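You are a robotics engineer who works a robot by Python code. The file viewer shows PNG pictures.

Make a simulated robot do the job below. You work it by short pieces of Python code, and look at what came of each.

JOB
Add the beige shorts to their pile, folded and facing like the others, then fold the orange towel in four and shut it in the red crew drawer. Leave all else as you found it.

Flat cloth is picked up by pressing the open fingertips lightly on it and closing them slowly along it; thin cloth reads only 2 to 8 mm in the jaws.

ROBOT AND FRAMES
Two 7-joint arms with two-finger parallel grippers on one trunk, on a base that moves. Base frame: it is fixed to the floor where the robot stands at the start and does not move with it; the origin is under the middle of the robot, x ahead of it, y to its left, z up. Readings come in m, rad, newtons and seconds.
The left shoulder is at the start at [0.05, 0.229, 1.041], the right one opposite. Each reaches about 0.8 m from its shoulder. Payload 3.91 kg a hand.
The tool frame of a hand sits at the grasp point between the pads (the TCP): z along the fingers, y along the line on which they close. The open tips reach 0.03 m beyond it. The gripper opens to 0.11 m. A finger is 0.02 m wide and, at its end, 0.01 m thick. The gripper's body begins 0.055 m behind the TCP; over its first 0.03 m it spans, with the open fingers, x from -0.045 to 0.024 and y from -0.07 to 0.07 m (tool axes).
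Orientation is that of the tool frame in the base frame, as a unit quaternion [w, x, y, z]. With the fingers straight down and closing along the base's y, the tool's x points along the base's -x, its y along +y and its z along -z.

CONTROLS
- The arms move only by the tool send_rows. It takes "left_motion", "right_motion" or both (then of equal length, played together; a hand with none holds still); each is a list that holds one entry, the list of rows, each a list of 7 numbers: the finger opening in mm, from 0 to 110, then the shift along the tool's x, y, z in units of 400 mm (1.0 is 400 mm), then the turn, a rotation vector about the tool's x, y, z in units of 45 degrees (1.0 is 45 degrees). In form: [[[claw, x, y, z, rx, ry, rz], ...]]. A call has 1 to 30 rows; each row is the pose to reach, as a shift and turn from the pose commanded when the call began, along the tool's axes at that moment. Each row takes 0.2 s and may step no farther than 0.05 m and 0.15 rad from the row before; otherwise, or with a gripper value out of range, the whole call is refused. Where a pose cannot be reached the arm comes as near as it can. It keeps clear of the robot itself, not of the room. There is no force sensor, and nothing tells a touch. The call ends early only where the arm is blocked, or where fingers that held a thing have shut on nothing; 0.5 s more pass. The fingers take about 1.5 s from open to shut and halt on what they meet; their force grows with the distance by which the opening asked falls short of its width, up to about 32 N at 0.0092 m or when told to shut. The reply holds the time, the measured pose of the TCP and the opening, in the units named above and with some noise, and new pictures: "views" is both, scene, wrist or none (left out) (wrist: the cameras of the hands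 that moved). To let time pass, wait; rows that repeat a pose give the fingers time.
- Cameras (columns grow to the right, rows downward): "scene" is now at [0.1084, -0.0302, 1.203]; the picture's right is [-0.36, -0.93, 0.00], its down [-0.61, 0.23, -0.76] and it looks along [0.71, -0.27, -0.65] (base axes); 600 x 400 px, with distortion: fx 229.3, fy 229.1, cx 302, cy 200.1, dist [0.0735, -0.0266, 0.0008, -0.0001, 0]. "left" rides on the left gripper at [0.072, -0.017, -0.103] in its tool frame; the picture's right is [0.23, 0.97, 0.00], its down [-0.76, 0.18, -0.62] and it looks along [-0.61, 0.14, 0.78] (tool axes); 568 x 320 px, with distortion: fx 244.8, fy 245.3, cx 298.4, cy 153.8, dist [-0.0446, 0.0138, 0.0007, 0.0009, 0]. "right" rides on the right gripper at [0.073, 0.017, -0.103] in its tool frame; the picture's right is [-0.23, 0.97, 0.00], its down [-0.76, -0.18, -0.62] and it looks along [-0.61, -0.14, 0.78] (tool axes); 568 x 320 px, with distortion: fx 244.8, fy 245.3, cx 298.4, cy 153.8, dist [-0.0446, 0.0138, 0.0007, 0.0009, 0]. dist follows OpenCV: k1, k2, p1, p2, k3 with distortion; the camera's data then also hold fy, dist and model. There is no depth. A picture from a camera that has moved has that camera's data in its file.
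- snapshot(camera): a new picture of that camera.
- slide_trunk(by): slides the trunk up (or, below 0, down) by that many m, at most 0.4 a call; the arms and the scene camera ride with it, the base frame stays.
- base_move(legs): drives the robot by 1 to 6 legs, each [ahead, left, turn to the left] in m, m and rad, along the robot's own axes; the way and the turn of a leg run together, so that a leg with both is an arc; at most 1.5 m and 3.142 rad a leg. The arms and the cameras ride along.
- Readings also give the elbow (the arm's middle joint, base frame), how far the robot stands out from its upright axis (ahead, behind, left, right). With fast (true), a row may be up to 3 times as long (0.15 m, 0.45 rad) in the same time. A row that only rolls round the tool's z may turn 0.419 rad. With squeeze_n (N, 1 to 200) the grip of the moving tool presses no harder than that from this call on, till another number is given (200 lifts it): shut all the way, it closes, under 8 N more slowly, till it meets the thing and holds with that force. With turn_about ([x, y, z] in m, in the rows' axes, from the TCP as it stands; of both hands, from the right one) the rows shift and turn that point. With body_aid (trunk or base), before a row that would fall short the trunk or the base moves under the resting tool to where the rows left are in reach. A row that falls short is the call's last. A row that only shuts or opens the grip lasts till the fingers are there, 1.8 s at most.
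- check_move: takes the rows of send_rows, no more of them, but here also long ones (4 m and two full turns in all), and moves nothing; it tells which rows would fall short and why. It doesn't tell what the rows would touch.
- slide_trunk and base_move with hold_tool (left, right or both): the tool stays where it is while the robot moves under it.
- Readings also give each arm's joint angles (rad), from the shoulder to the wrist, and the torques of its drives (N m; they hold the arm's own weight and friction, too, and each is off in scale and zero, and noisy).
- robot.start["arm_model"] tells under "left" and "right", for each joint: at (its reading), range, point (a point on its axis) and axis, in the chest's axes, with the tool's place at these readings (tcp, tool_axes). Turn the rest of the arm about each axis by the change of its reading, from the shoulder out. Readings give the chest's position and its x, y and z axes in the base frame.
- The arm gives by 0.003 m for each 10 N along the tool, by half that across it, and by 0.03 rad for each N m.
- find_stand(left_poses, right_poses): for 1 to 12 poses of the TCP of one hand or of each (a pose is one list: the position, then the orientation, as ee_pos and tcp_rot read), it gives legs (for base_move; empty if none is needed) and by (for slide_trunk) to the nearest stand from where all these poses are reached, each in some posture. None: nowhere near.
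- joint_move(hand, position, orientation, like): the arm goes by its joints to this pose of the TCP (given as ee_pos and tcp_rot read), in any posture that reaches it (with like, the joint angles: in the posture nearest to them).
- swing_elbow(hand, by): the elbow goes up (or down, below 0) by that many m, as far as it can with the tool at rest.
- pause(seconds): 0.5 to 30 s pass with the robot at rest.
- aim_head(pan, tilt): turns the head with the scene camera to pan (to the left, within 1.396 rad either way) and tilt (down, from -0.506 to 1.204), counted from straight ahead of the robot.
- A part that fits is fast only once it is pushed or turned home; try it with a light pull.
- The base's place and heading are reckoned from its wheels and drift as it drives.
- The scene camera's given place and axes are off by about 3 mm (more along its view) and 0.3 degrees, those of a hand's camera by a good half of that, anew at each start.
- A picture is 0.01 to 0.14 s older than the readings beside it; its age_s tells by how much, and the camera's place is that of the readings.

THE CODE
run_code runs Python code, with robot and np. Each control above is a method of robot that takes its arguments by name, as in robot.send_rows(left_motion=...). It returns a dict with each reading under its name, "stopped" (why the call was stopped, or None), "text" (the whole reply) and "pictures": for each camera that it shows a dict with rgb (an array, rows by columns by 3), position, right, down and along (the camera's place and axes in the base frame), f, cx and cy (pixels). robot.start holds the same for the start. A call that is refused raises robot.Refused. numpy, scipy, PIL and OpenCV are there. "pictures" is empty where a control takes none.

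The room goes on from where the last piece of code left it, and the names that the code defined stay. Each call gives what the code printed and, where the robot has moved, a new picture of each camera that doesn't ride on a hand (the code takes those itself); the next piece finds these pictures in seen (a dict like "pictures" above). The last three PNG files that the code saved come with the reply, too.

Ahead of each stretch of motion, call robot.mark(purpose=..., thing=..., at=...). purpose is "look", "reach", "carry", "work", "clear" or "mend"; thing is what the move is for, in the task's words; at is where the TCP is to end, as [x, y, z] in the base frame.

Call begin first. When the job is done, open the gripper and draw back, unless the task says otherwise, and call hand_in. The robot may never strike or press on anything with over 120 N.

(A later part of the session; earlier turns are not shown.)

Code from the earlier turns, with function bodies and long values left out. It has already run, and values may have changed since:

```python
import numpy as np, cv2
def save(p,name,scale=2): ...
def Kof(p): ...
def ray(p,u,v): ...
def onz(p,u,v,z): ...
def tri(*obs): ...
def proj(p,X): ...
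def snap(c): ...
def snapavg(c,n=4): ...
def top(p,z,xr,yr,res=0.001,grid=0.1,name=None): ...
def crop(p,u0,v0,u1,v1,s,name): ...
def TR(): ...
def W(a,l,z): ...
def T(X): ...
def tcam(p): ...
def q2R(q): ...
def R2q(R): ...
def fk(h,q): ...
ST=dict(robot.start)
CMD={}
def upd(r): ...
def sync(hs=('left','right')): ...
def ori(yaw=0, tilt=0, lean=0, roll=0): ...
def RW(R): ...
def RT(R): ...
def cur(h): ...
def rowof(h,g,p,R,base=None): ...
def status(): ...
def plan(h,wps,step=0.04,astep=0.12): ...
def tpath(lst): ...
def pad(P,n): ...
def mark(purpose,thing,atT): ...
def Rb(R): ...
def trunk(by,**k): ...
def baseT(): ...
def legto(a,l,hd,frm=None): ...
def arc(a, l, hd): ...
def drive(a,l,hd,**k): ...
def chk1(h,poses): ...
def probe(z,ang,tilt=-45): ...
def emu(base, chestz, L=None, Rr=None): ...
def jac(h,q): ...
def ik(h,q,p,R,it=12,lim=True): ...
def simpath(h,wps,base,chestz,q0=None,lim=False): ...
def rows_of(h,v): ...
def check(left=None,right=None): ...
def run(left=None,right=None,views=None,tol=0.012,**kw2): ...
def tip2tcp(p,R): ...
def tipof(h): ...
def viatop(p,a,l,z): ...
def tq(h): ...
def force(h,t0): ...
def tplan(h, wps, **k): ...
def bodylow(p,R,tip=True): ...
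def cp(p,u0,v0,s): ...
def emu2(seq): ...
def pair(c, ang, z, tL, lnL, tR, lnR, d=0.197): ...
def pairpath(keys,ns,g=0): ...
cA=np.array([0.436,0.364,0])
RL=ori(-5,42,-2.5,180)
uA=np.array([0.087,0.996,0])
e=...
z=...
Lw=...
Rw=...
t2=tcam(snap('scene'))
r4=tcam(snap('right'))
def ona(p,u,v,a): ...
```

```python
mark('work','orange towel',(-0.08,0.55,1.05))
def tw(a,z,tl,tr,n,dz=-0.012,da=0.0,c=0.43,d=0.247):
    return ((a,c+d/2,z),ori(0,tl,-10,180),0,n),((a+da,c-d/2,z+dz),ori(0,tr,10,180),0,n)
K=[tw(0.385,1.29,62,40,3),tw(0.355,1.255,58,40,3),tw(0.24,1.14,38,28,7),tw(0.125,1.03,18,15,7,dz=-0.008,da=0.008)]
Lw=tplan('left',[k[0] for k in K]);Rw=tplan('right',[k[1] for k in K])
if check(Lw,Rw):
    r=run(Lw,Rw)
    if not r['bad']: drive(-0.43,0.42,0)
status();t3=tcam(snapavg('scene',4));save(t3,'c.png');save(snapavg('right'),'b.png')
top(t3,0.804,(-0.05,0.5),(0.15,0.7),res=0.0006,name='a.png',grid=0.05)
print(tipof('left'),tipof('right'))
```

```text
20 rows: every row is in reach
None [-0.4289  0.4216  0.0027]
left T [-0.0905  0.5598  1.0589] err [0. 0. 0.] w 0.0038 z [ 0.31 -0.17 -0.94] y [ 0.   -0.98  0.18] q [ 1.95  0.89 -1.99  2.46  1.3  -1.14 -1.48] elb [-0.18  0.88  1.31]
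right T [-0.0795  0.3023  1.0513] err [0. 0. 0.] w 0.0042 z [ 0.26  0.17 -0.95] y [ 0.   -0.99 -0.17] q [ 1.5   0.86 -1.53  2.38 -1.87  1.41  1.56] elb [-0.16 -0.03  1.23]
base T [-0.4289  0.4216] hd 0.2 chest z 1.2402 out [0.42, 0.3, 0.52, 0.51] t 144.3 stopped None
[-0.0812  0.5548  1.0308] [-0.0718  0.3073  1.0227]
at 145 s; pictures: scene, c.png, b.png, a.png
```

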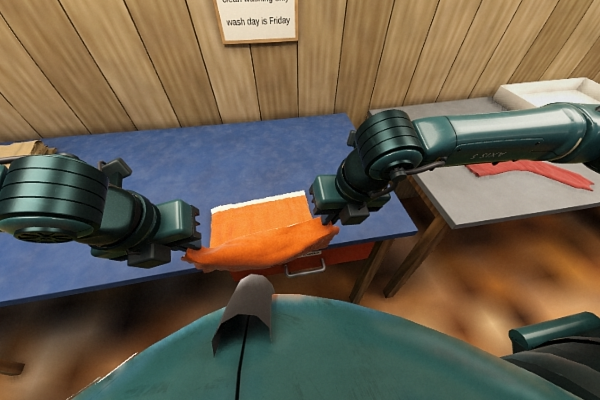

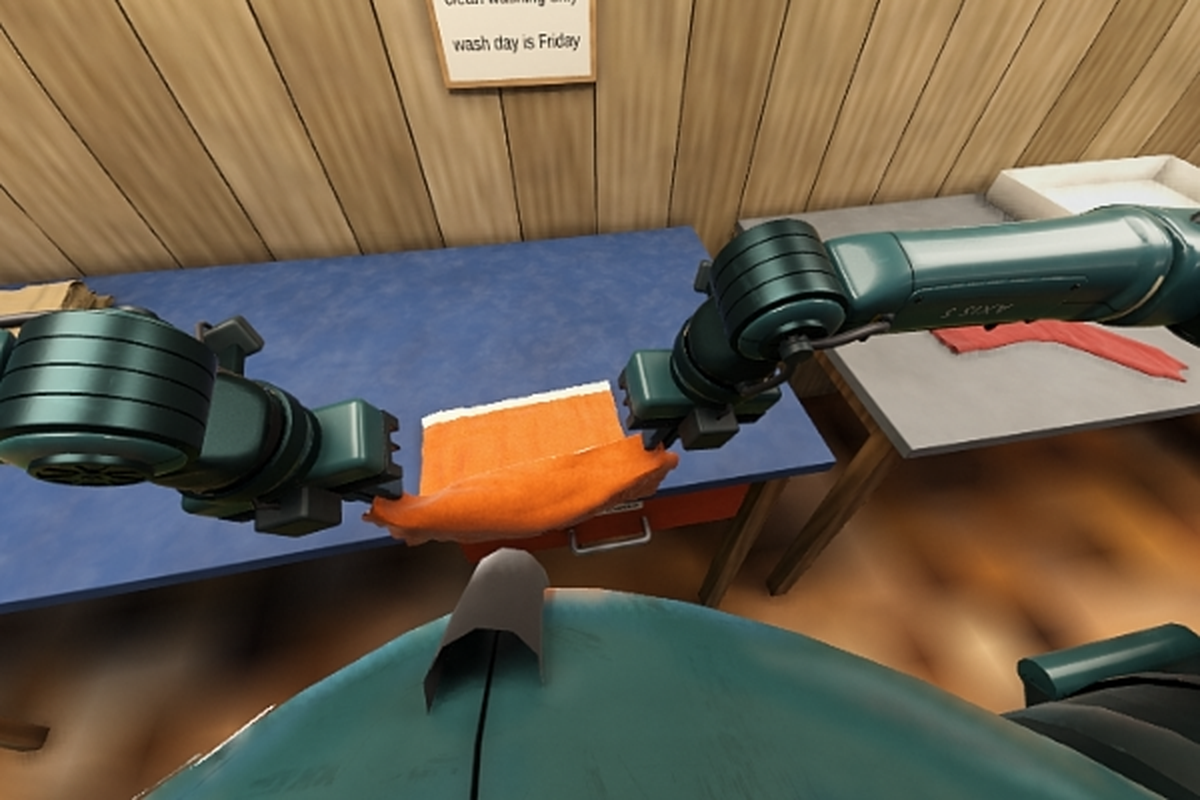

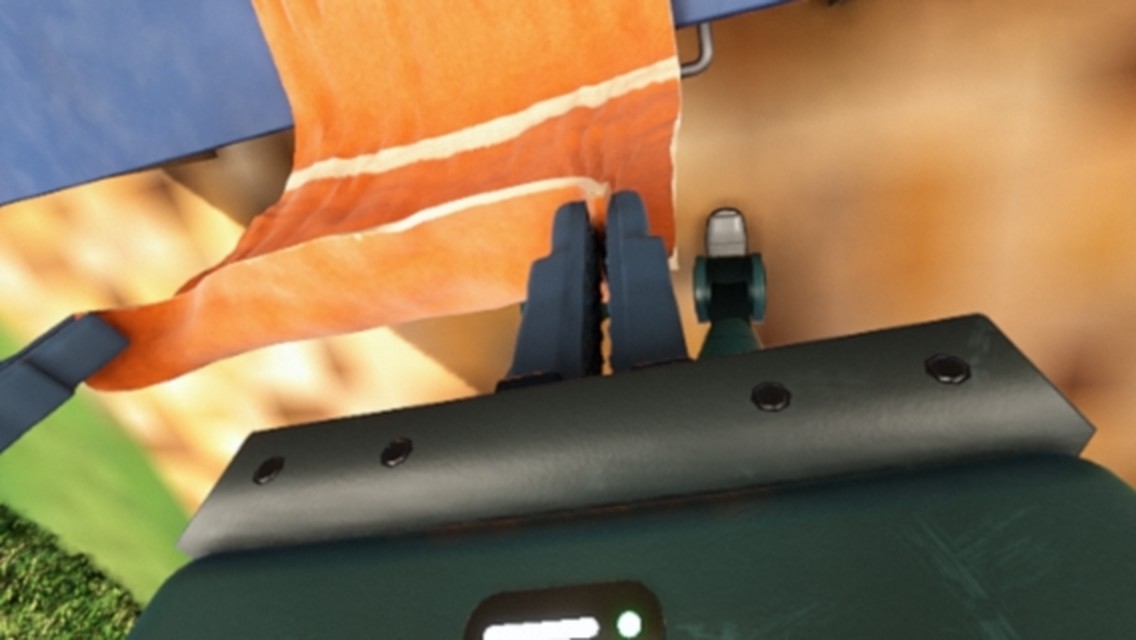

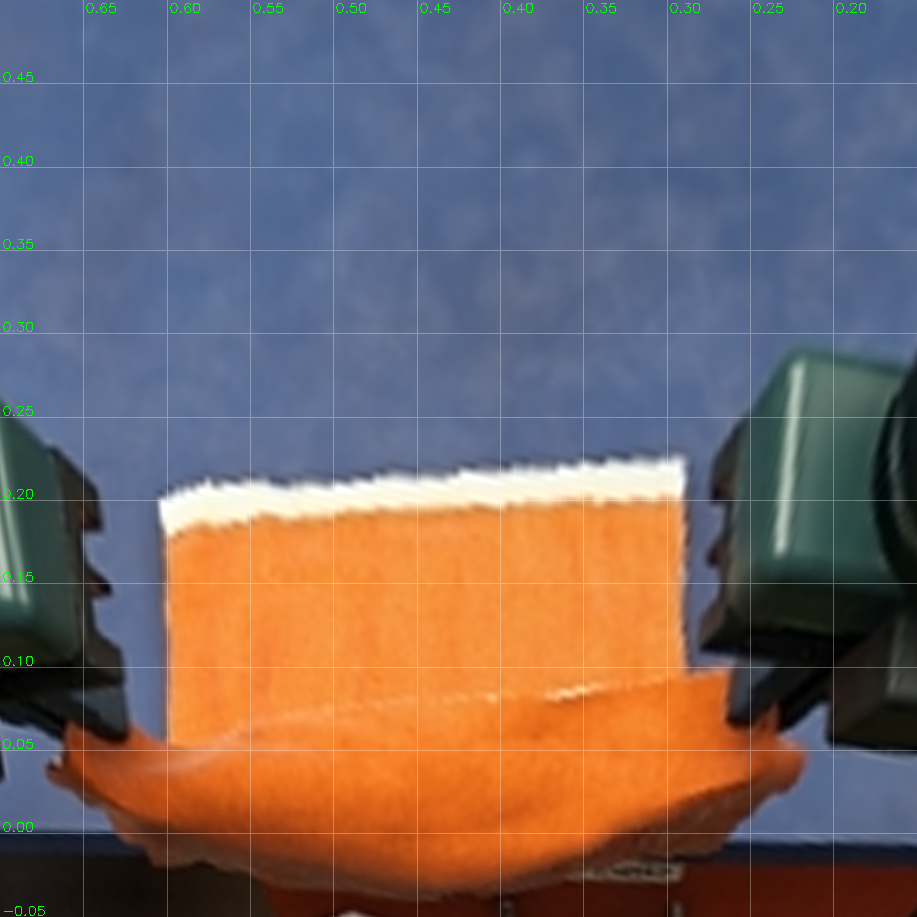

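```python
l5=tcam(snapavg('left'));r5=tcam(snapavg('right'));save(l5,'a.png');save(r5,'b.png')
print('hanging stripe',ona(t2,190,117,0.38),ona(t2,318,105,0.38))
top(r5,0.804,(-0.12,0.25),(0.2,0.7),res=0.0005,name='c.png',grid=0.05)
```

```text
hanging stripe [0.38   0.5464 1.1326] [0.38   0.2653 1.1327]
at 145 s; pictures: a.png, b.png, c.png
```

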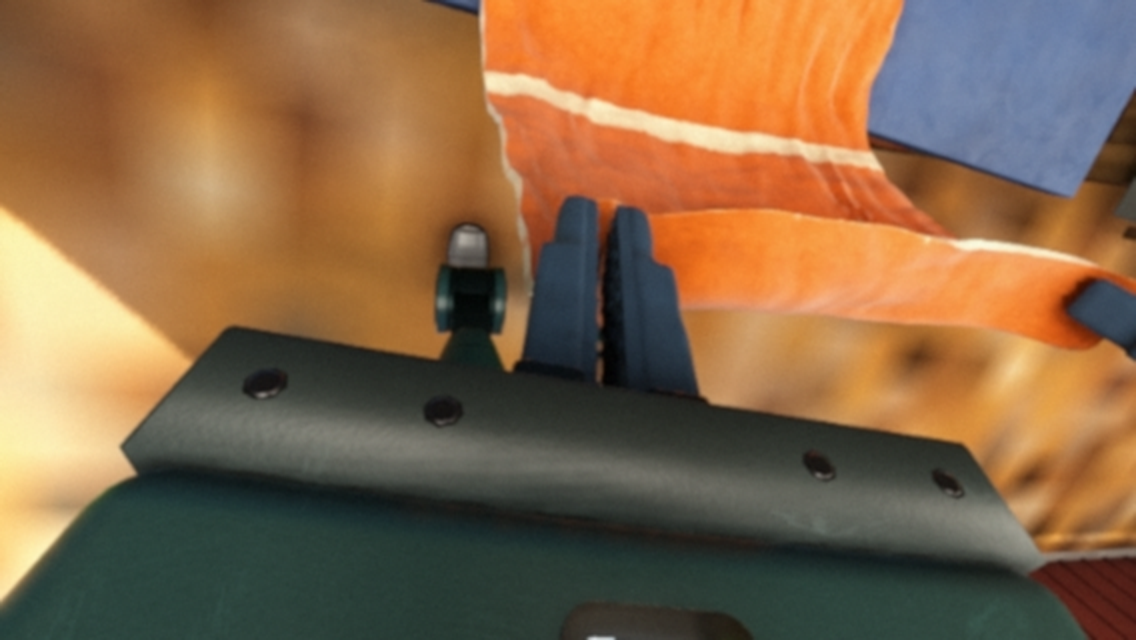

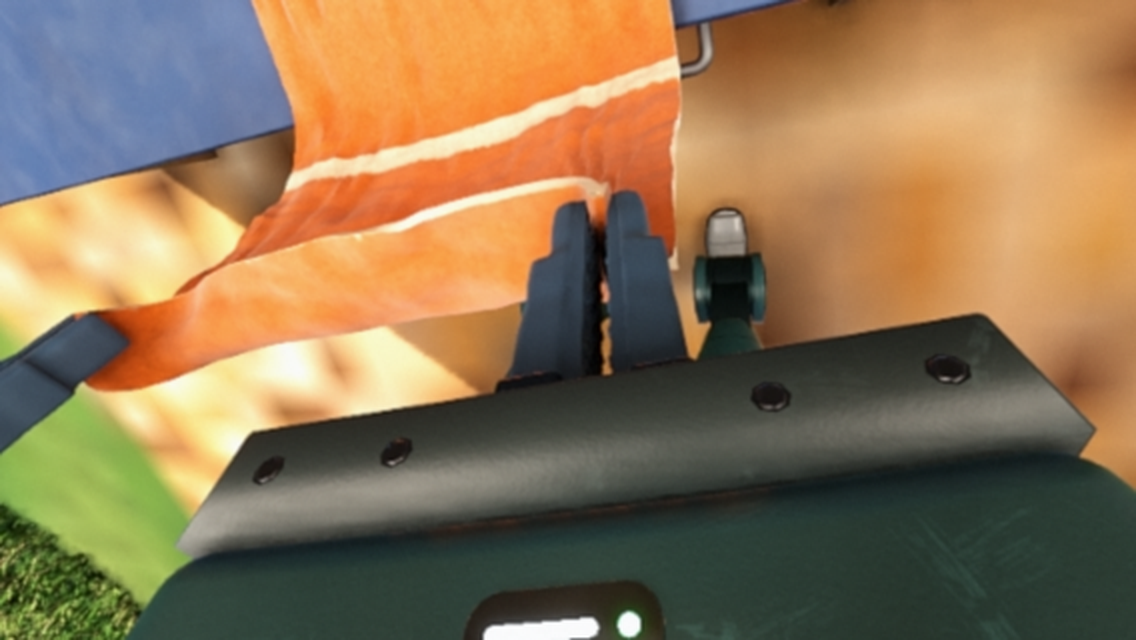

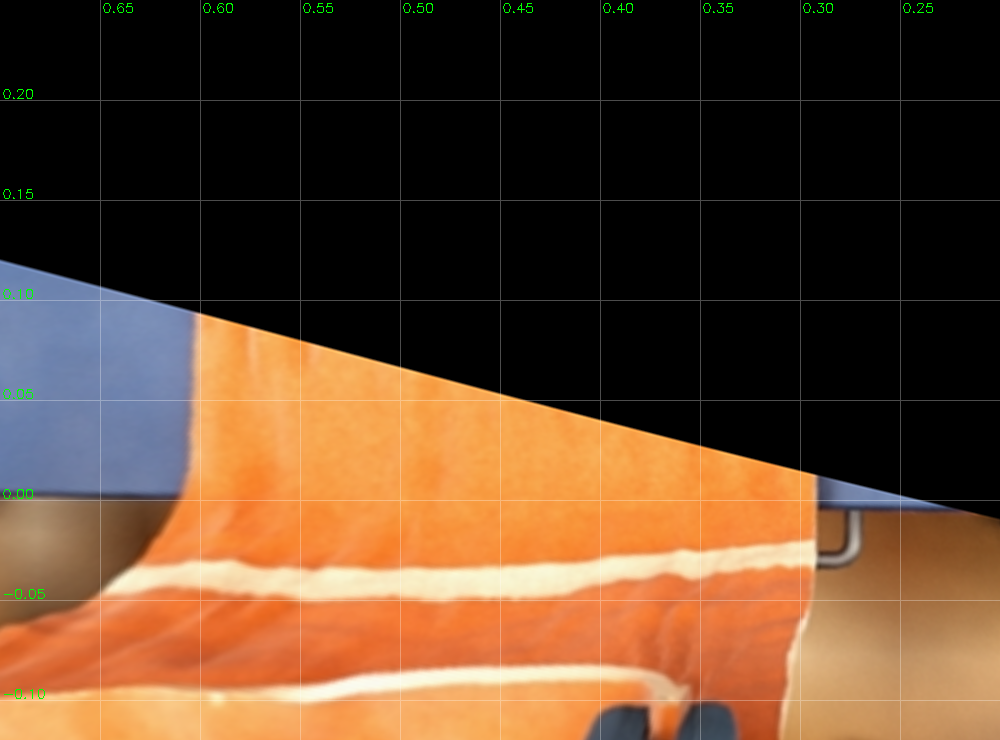

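```python
mark('work','orange towel',(0.14,0.57,0.89))
Lw=tplan('left',[((-0.02,0.563,1.03),ori(0,22,-10,180),0,4),((0.06,0.567,0.957),ori(0,32,-10,180),0,5),((0.15,0.569,0.868),ori(0,40,-8,180),0,6)])
Rw=tplan('right',[((-0.005,0.318,1.027),ori(0,18,10,180),0,4),((0.077,0.322,0.955),ori(0,26,10,180),0,5),((0.167,0.324,0.868),ori(0,33,8,180),0,6)])
if check(Lw,Rw): r=run(Lw,Rw)
status();t3=tcam(snapavg('scene',4));crop(t3,150,130,400,290,6,'c.png')
l5=tcam(snapavg('left'));r5=tcam(snapavg('right'));save(l5,'a.png');save(r5,'b.png')
```

```text
15 rows: every row is in reach
left T [0.1305 0.5712 0.8908] err [-0.2 -1.   0. ] w 0.0038 z [ 0.64 -0.11 -0.76] y [ 0.   -0.99  0.14] q [ 1.44  0.6  -2.06  1.64  0.53 -0.76 -1.4 ] elb [-0.12  0.81  1.2 ]
right T [0.1509 0.321  0.8924] err [ 0.3  0.5 -0.5] w 0.0042 z [ 0.55  0.12 -0.83] y [ 0.   -0.99 -0.14] q [ 1.23  0.5  -1.68  1.46 -2.39  0.91  1.32] elb [-0.12  0.06  1.14]
base T [-0.4294  0.4216] hd 0.2 chest z 1.2407 out [0.61, 0.3, 0.46, 0.42] t 148.6 stopped None
at 149 s; pictures: scene, c.png, a.png, b.png
```

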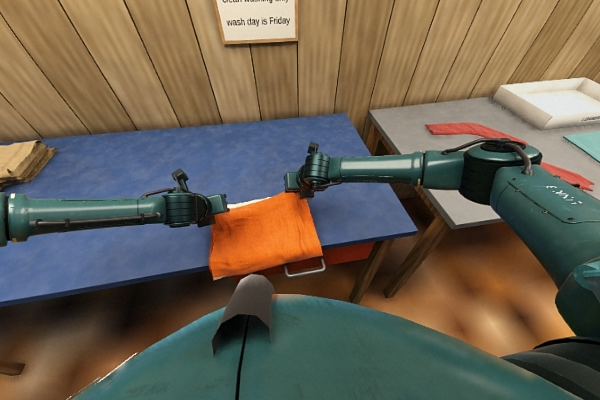

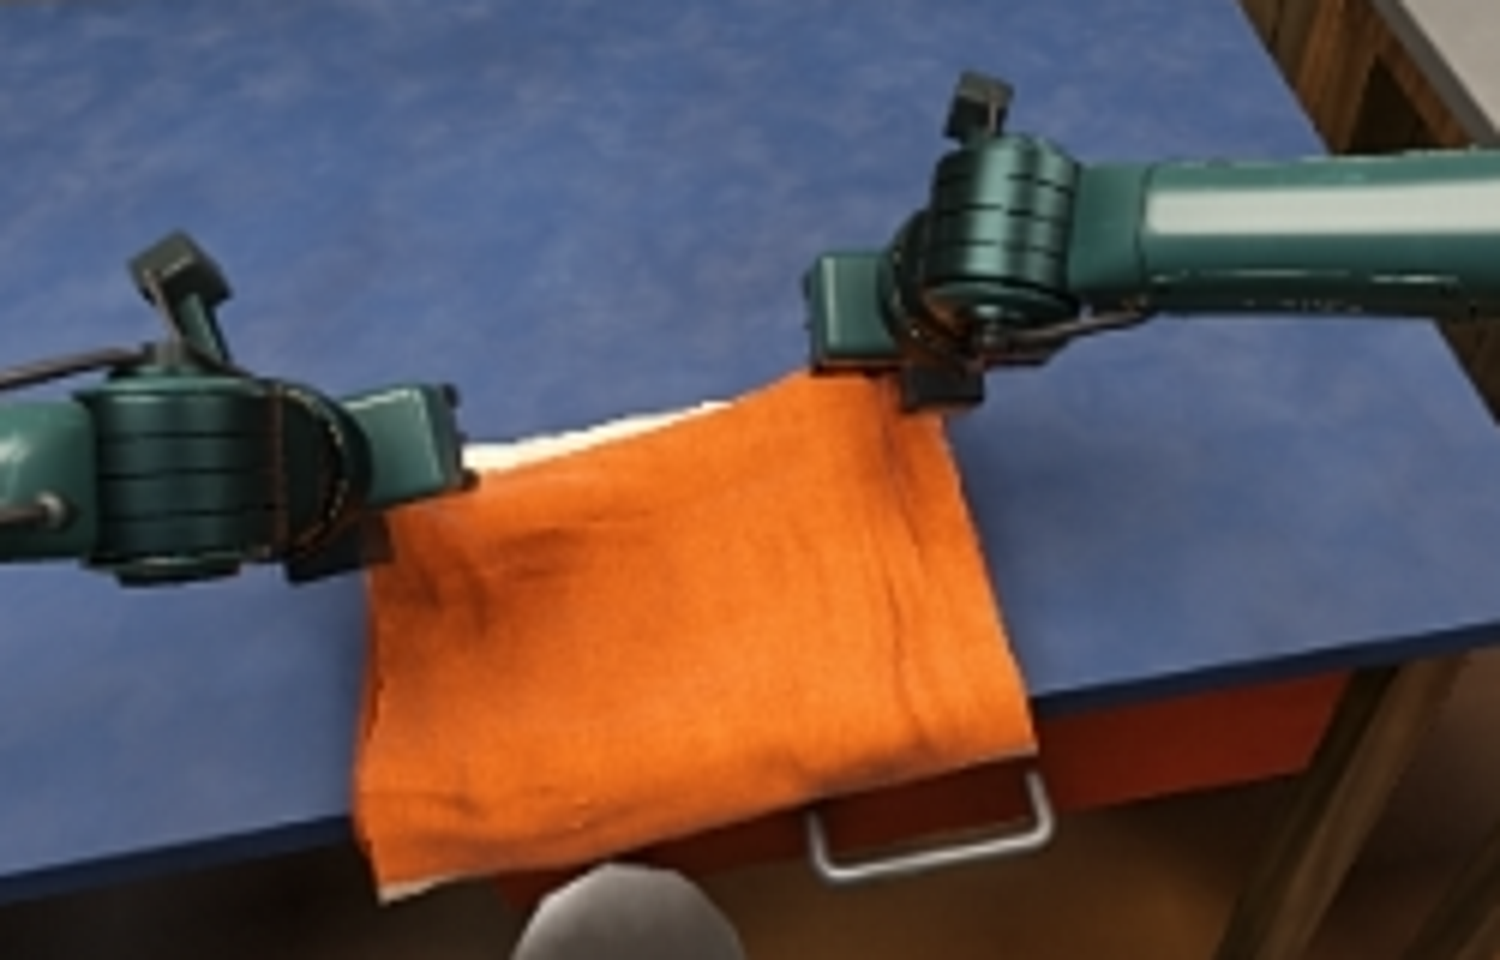

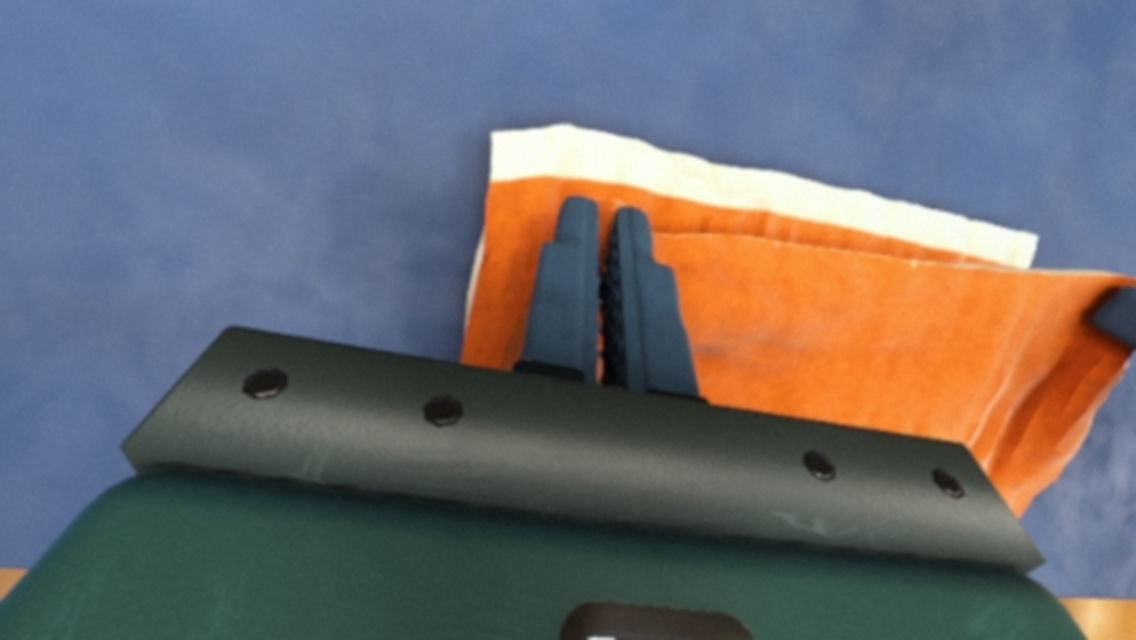

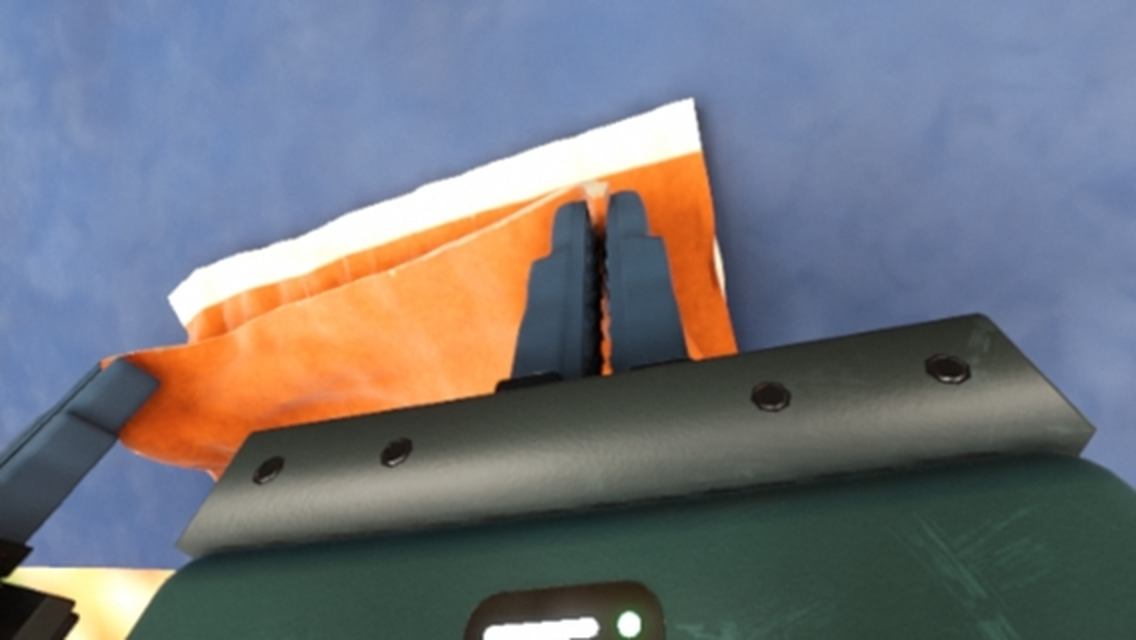

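```python
print('lower left',onz(l5,245.5,65.5,0.805),onz(r5,84,148,0.805),'edge at tip',onz(l5,284,62,0.805))
print('lower right',onz(r5,346,48.5,0.805),onz(l5,518,117,0.805),'edge',onz(r5,300,63,0.805))
print('table edge',onz(l5,5,284,0.80),onz(l5,550,299,0.80),onz(r5,20,283,0.80))
```

```text
lower left [0.1914 0.6046 0.805 ] [0.1885 0.6146 0.805 ] edge at tip [0.2035 0.5734 0.805 ]
lower right [0.2163 0.2916 0.805 ] [0.2237 0.2747 0.805 ] edge [0.2147 0.3313 0.805 ]
table edge [0.0018 0.7359 0.8   ] [-0.0035  0.152   0.8   ] [0.0087 0.8418 0.8   ]
at 149 s; pictures: none, as the robot has not moved
```

```python
mark('work','orange towel',(0.22,0.57,0.835))
RL=ori(0,42,-3,180);RR=ori(0,35,3,180)
Lw=tplan('left',[((0.185,0.570,0.828),RL,0,3),((0.190,0.570,0.8115),RL,0,3)])
Rw=tplan('right',[((0.196,0.326,0.826),RR,0,3),((0.200,0.326,0.8075),RR,0,3)])
L2=tplan('left',[((0.24,0.570,0.8115),RL,0,5)]);R2=tplan('right',[((0.236,0.326,0.8075),RR,0,5)])
if check(Lw+L2[-1:],Rw+R2[-1:]):
    r=run(Lw,Rw);status()
    eL=ST['left_ee_pos'][2]-CMD['left'][0][2];eR=ST['right_ee_pos'][2]-CMD['right'][0][2];print(eL,eR)
    if eL>0.0008 and eR>0.0008:
        zL=0.8115+eL-0.002;zR=0.8075+eR-0.002
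        r=run(tplan('left',[((0.24,0.570,zL),RL,0,6)]),tplan('right',[((0.236,0.326,zR),RR,0,6)]));status()
t3=tcam(snapavg('scene',4));crop(t3,150,130,400,290,6,'c.png')
l5=tcam(snapavg('left'));r5=tcam(snapavg('right'));save(l5,'a.png');save(r5,'b.png')
```

```text
7 rows: every row is in reach
left T [0.169  0.5707 0.8389] err [-1.  -0.5  5.1] w 0.0038 z [ 0.68 -0.04 -0.74] y [-0.   -1.    0.05] q [ 1.31  0.44 -2.07  1.33  0.46 -0.7  -1.41] elb [-0.11  0.77  1.16]
right T [0.182  0.3255 0.8369] err [-0.8  0.8  4.9] w 0.0042 z [ 0.58  0.04 -0.81] y [ 0.   -1.   -0.05] q [ 1.14  0.33 -1.71  1.15 -2.48  0.82  1.28] elb [-0.11  0.11  1.11]
base T [-0.4311  0.4279] hd 0.3 chest z 1.2411 out [0.64, 0.3, 0.42, 0.38] t 150.4 stopped None
0.005136208860347158 0.004859117253552814
left T [0.2193 0.5701 0.8396] err [-0.7 -1.   2.7] w 0.0038 z [ 0.67 -0.04 -0.74] y [-0.   -1.    0.06] q [ 1.32  0.32 -2.09  1.06  0.68 -0.55 -1.59] elb [-0.09  0.73  1.16]
right T [0.218  0.3254 0.8376] err [-0.7  0.7  2.7] w 0.0042 z [ 0.58  0.04 -0.81] y [ 0.   -1.   -0.05] q [ 1.15  0.23 -1.69  0.92 -2.36  0.74  1.12] elb [-0.1   0.14  1.11]
base T [-0.431  0.428] hd 0.3 chest z 1.241 out [0.68, 0.3, 0.38, 0.35] t 152.0 stopped None
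at 152 s; pictures: scene, c.png, a.png, b.png
```

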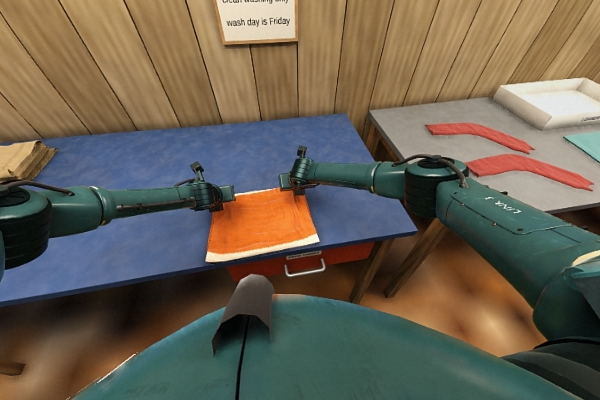

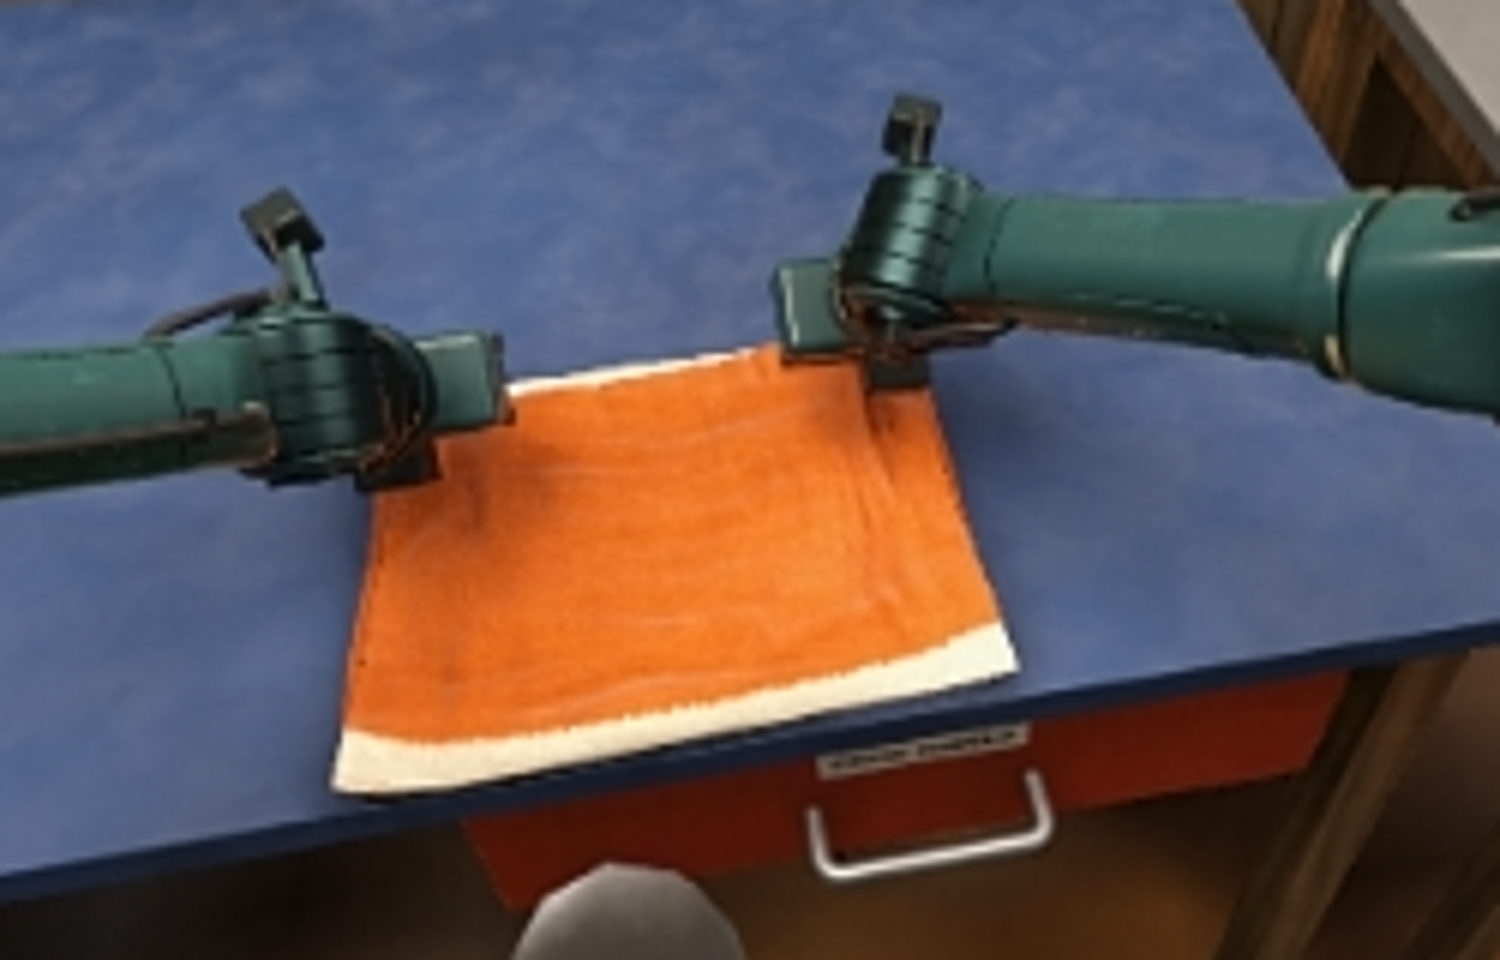

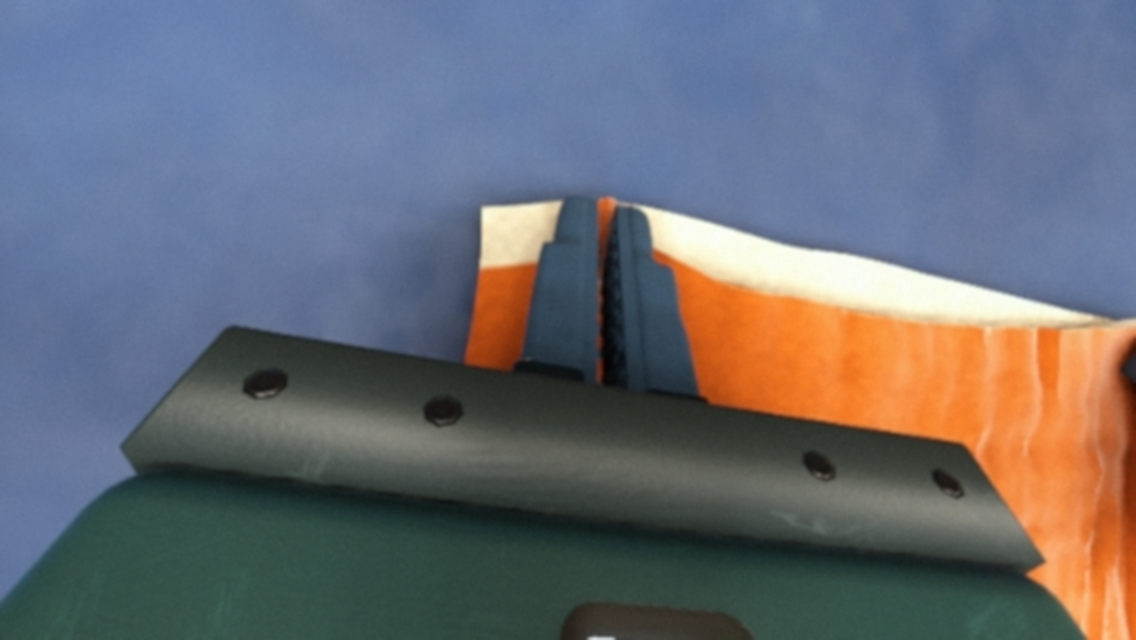

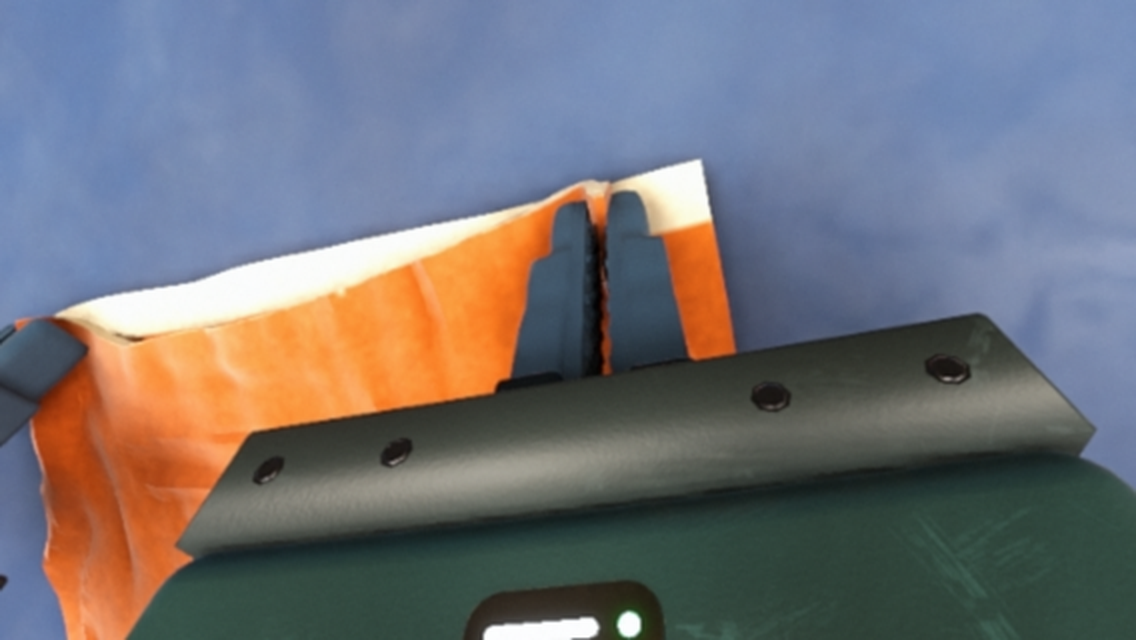

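```python
mark('clear','orange towel',(0.12,0.72,1.04))
Lw=tplan('left',[((0.24,0.572,0.820),RL,14,2),((0.24,0.585,0.821),RL,24,2),((0.24,0.61,0.823),RL,28,3),((0.23,0.63,0.86),RL,36,2),((0.15,0.72,1.02),ori(0,35,-8,180),55,7)])
Rw=tplan('right',[((0.236,0.324,0.816),RR,14,2),((0.236,0.311,0.817),RR,24,2),((0.236,0.286,0.819),RR,28,3),((0.225,0.268,0.86),RR,36,2),((0.06,0.24,0.95),ori(0,45,3,215),45,7)])
if check(Lw,Rw): r=run(Lw,Rw)
t4=tcam(snapavg('scene',6));top(t4,0.808,(-0.06,0.36),(0.2,0.7),res=0.0005,name='a.png',grid=0.05)
if not r['bad']:
    mark('reach','red crew drawer',(-0.06,0.2,0.97))
    drive(-0.545,0.385,0)
status();t5=tcam(snapavg('scene',8));save(t5,'b.png')
```

```text
16 rows: every row is in reach
None [-0.5458  0.3799 -0.0033]
left T [0.0217 0.6773 1.0443] err [0. 0. 0.] w 0.0546 z [ 0.57 -0.12 -0.81] y [-0.   -0.99  0.14] q [ 1.9   1.02 -2.14  1.76  1.27 -0.74 -2.19] elb [-0.32  0.86  1.29]
right T [-0.076   0.1939  0.9716] err [0. 0. 0.] w 0.0455 z [ 0.71  0.03 -0.71] y [-0.41 -0.8  -0.44] q [ 1.1   0.94 -1.54  2.17 -2.78  1.23  2.08] elb [-0.32 -0.09  1.15]
base T [-0.5458  0.3799] hd -0.2 chest z 1.2411 out [0.59, 0.3, 0.56, 0.53] t 157.3 stopped None
at 157 s; pictures: scene, a.png, b.png
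```

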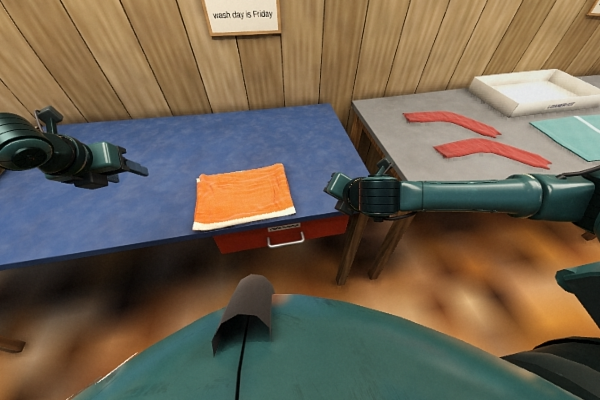

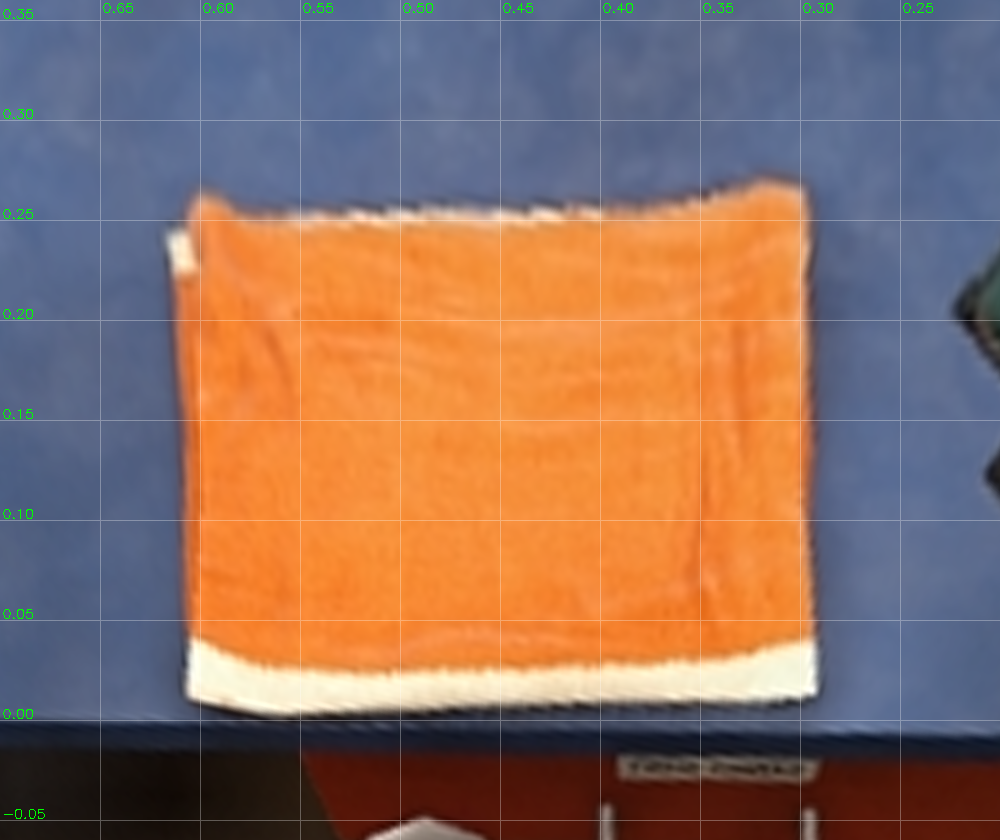

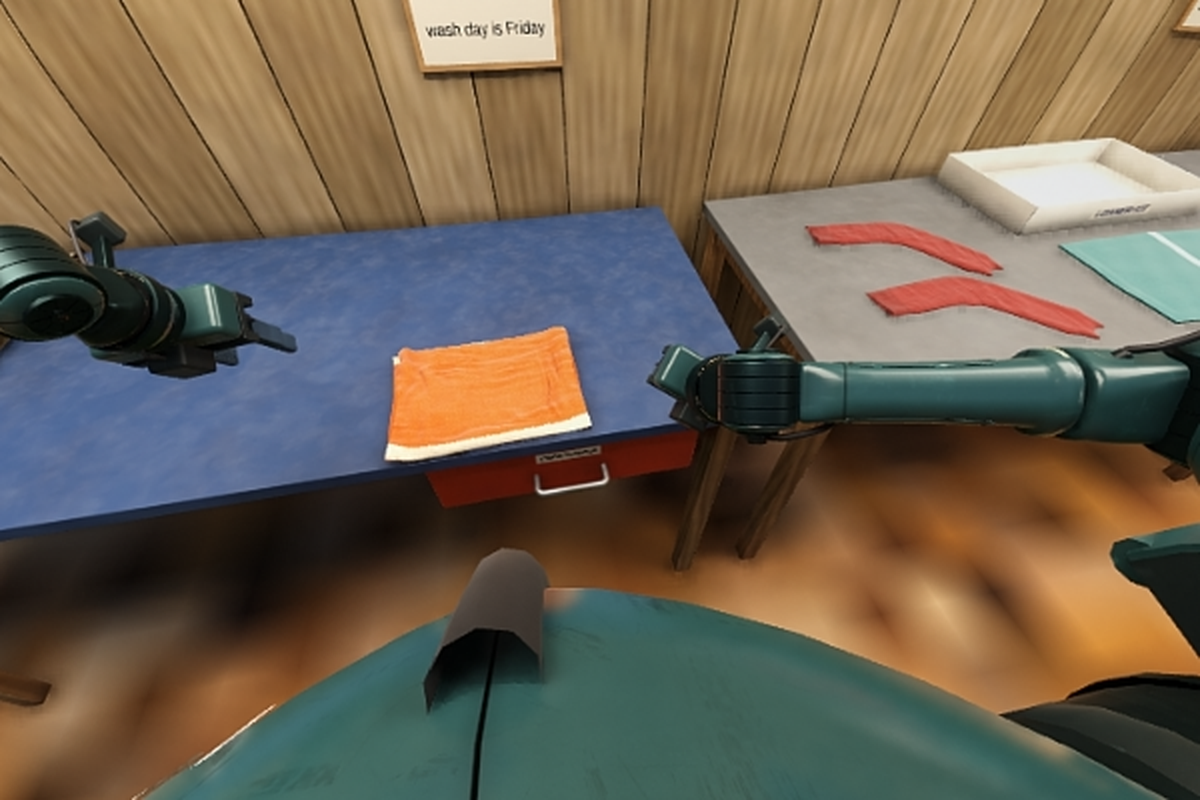

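```python
trunk(-0.12)
P6=snapavg('scene',8);t6=tcam(P6);save(t6,'b.png')
# fit the table's front top edge: strongest drop in brightness along a
im=top(t6,0.80,(-0.03,0.03),(0.0,1.1),res=0.001,grid=0).astype(float)
ls=1.1-np.arange(im.shape[1])*0.001;as_=0.03-np.arange(im.shape[0])*0.001
pts=[]
for j in range(0,im.shape[1]-10,10):
    col=im[:,j:j+10].mean(1);bl=col[:,2]
    if col[5,2]>col[5,0]+25 and col[5,2]>90:
        g=np.convolve(np.diff(bl),np.ones(5)/5,'same');i=np.argmin(g[8:50])+8;pts.append((ls[j+5],as_[i]-0.0005))
pts=np.array(pts);pf=np.polyfit(pts[:,0],pts[:,1],1);print(len(pts),pts[:,0].min(),pts[:,0].max(),pf,np.std(np.polyval(pf,pts[:,0])-pts[:,1]))
top(t6,0.697,(-0.10,0.08),(0.2,0.5),res=0.0003,name='a.png',grid=0.02)
```

```text
55 0.06500000000000017 0.9950000000000001 [0.005  0.0036] 0.005614852736393023
at 159 s; pictures: scene, b.png, a.png
```

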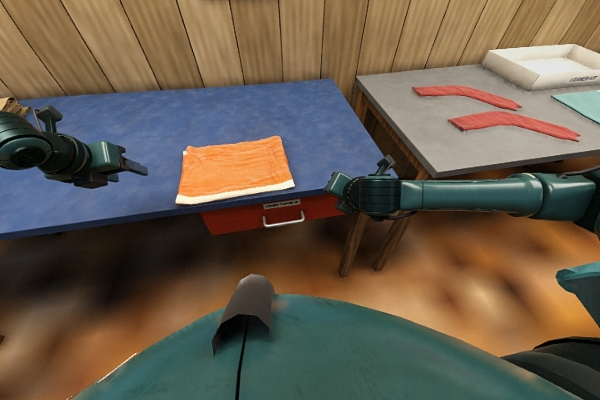

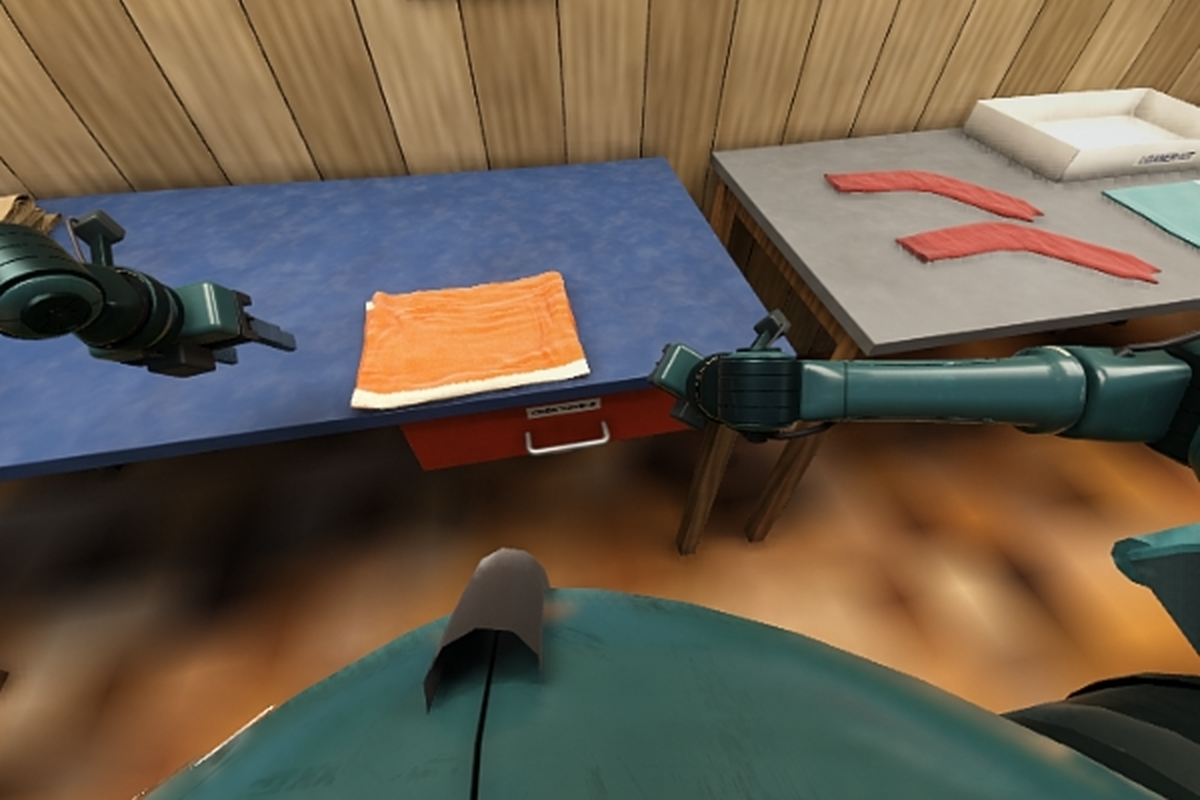

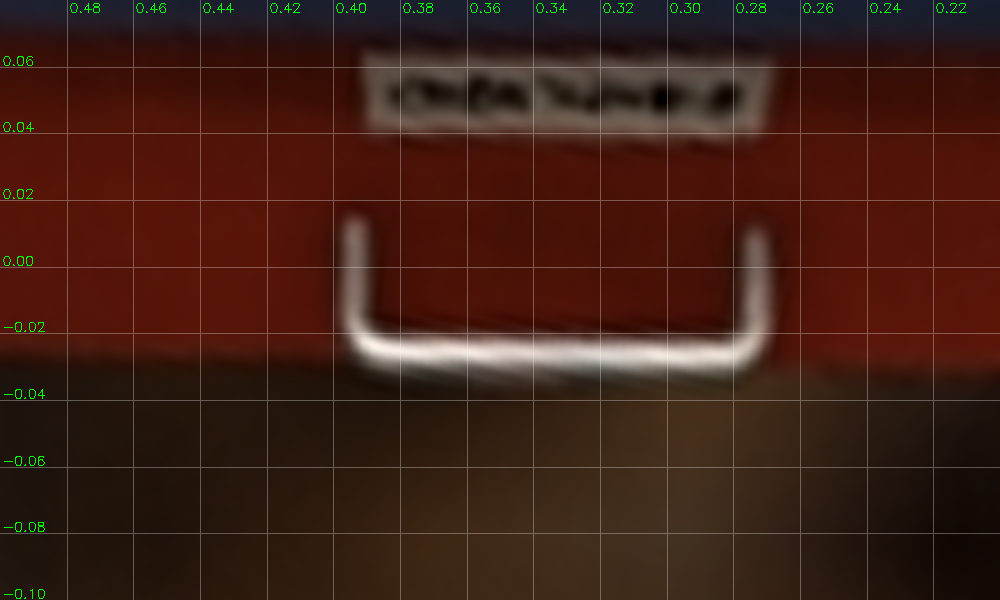

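```python
H=np.array([-0.027,0.333,0.697])
def hpose(d,tl,rl,back=0.012,yaw=0):
    R=ori(yaw,tl,0,rl);return H+np.array([-d,0.014*d,0])-R.apply([0,0,back]),R
for rl in [270,90]:
  for yaw in [0,15]:
    p0,R0_=hpose(0,65,rl,0.08,yaw)
    P=plan('right',[(p0,R0_,45,16),(*hpose(0,65,rl,0.012,yaw),45,3),(*hpose(0.12,50,rl,0.012,yaw),45,4),(*hpose(0.2,32,rl,0.012,yaw*0.5),45,3),(*hpose(0.27,15,rl,0.012,0),45,3)])
    print(rl,yaw);check(None,P)
```

```text
270 0
29 rows: right hand would fall short: row 2, 3, 4, 5, 6, 7, 8, 9, 10, 11, 12, 13, 14, 15, 16, 17, 18, 19, 20, 21, 22, 23, 24, 25, 26, 27, 28, 29 (row 2: joint 5 at its end (1 is at the shoulder); short by 0.005 m and 0.017 rad; another posture of the arm reaches the last pose; with body_aid the robot looks for a place from which the rows are in reach)
270 15
29 rows: right hand would fall short: row 3, 4, 5, 6, 7, 8, 9, 10, 11, 12, 13, 14, 15, 16, 17, 18, 19, 20, 21, 22, 23, 24, 25, 26, 27, 28, 29 (row 3: joint 5 at its end (1 is at the shoulder); short by 0.008 m and 0.035 rad; another posture of the arm reaches the last pose; with body_aid the robot looks for a place from which the rows are in reach)
90 0
29 rows: right hand would fall short: row 14, 15, 16, 17, 18, 19, 20, 21 (row 14: joint 3, 5 at its end (1 is at the shoulder); short by 0.011 m and 0.14 rad; another posture of the arm reaches the last pose; with body_aid the robot looks for a place from which the rows are in reach)
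90 15
29 rows: right hand would fall short: row 4, 5, 6, 7, 8, 9, 10, 11, 12, 13, 14, 15, 16, 17, 18, 19, 20, 21, 22, 23, 24 (row 4: joint 3, 5 at its end (1 is at the shoulder); short by 0.004 m and 0.052 rad; another posture of the arm reaches the last pose; with body_aid the robot looks for a place from which the rows are in reach)
at 159 s; pictures: scene
```

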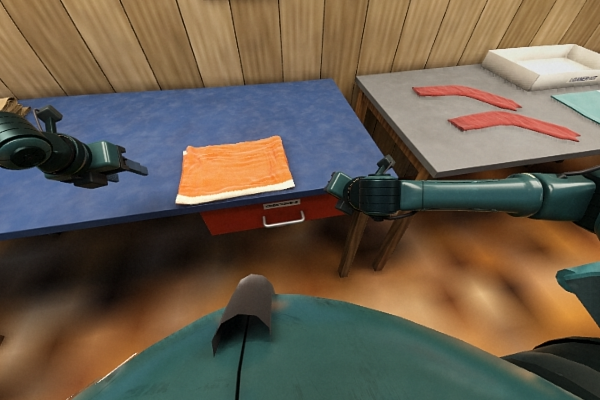

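```python
print(cur('left')[0])
for rl in [270,90]:
  for yaw in [0,-15]:
    p0,R0_=hpose(0,65,rl,0.08,yaw)
    P=plan('left',[((-0.1,0.55,0.87),ori(yaw/2,50,0,(180+rl)/2),45,6),(p0,R0_,45,9),(*hpose(0,65,rl,0.012,yaw),45,3),(*hpose(0.12,50,rl,0.012,yaw),45,4),(*hpose(0.2,32,rl,0.012,yaw*0.5),45,3),(*hpose(0.27,15,rl,0.012,0),45,3)])
    print(rl,yaw);check(P)
```

```text
[0.0214 0.6774 0.9249]
270 0
28 rows: every row is in reach
270 -15
28 rows: every row is in reach
90 0
28 rows: every row is in reach
90 -15
28 rows: every row is in reach
at 159 s; pictures: scene
```

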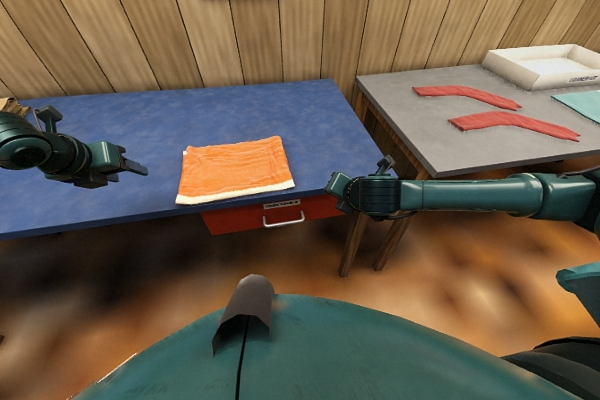

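```python
mark('reach','red crew drawer',tuple(hpose(0,65,90)[0]))
p0,R0_=hpose(0,65,90,0.07)
P=plan('left',[((-0.09,0.55,0.88),ori(0,50,0,135),45,7),(p0,R0_,45,9)])
if check(P): r=run(P)
status();l6=tcam(snapavg('left',6));save(l6,'a.png');t7=tcam(snapavg('scene',4));crop(t7,200,170,380,280,7,'b.png')
```

```text
16 rows: every row is in reach
left T [-0.0903  0.3338  0.7255] err [ 0.1  0.8 -1.1] w 0.0462 z [ 0.91  0.   -0.42] y [ 0.42 -0.    0.91] q [ 0.85  0.08 -1.84  1.47 -0.3  -1.48  0.3 ] elb [-0.26  0.61  0.91]
right T [-0.076   0.194   0.8509] err [-0.3  0.3 -0.8] w 0.0455 z [ 0.71  0.03 -0.71] y [-0.41 -0.8  -0.44] q [ 1.1   0.94 -1.54  2.17 -2.78  1.23  2.08] elb [-0.32 -0.09  1.03]
base T [-0.5463  0.3797] hd -0.2 chest z 1.1209 out [0.51, 0.3, 0.3, 0.53] t 163.5 stopped None
at 164 s; pictures: scene, a.png, b.png
```

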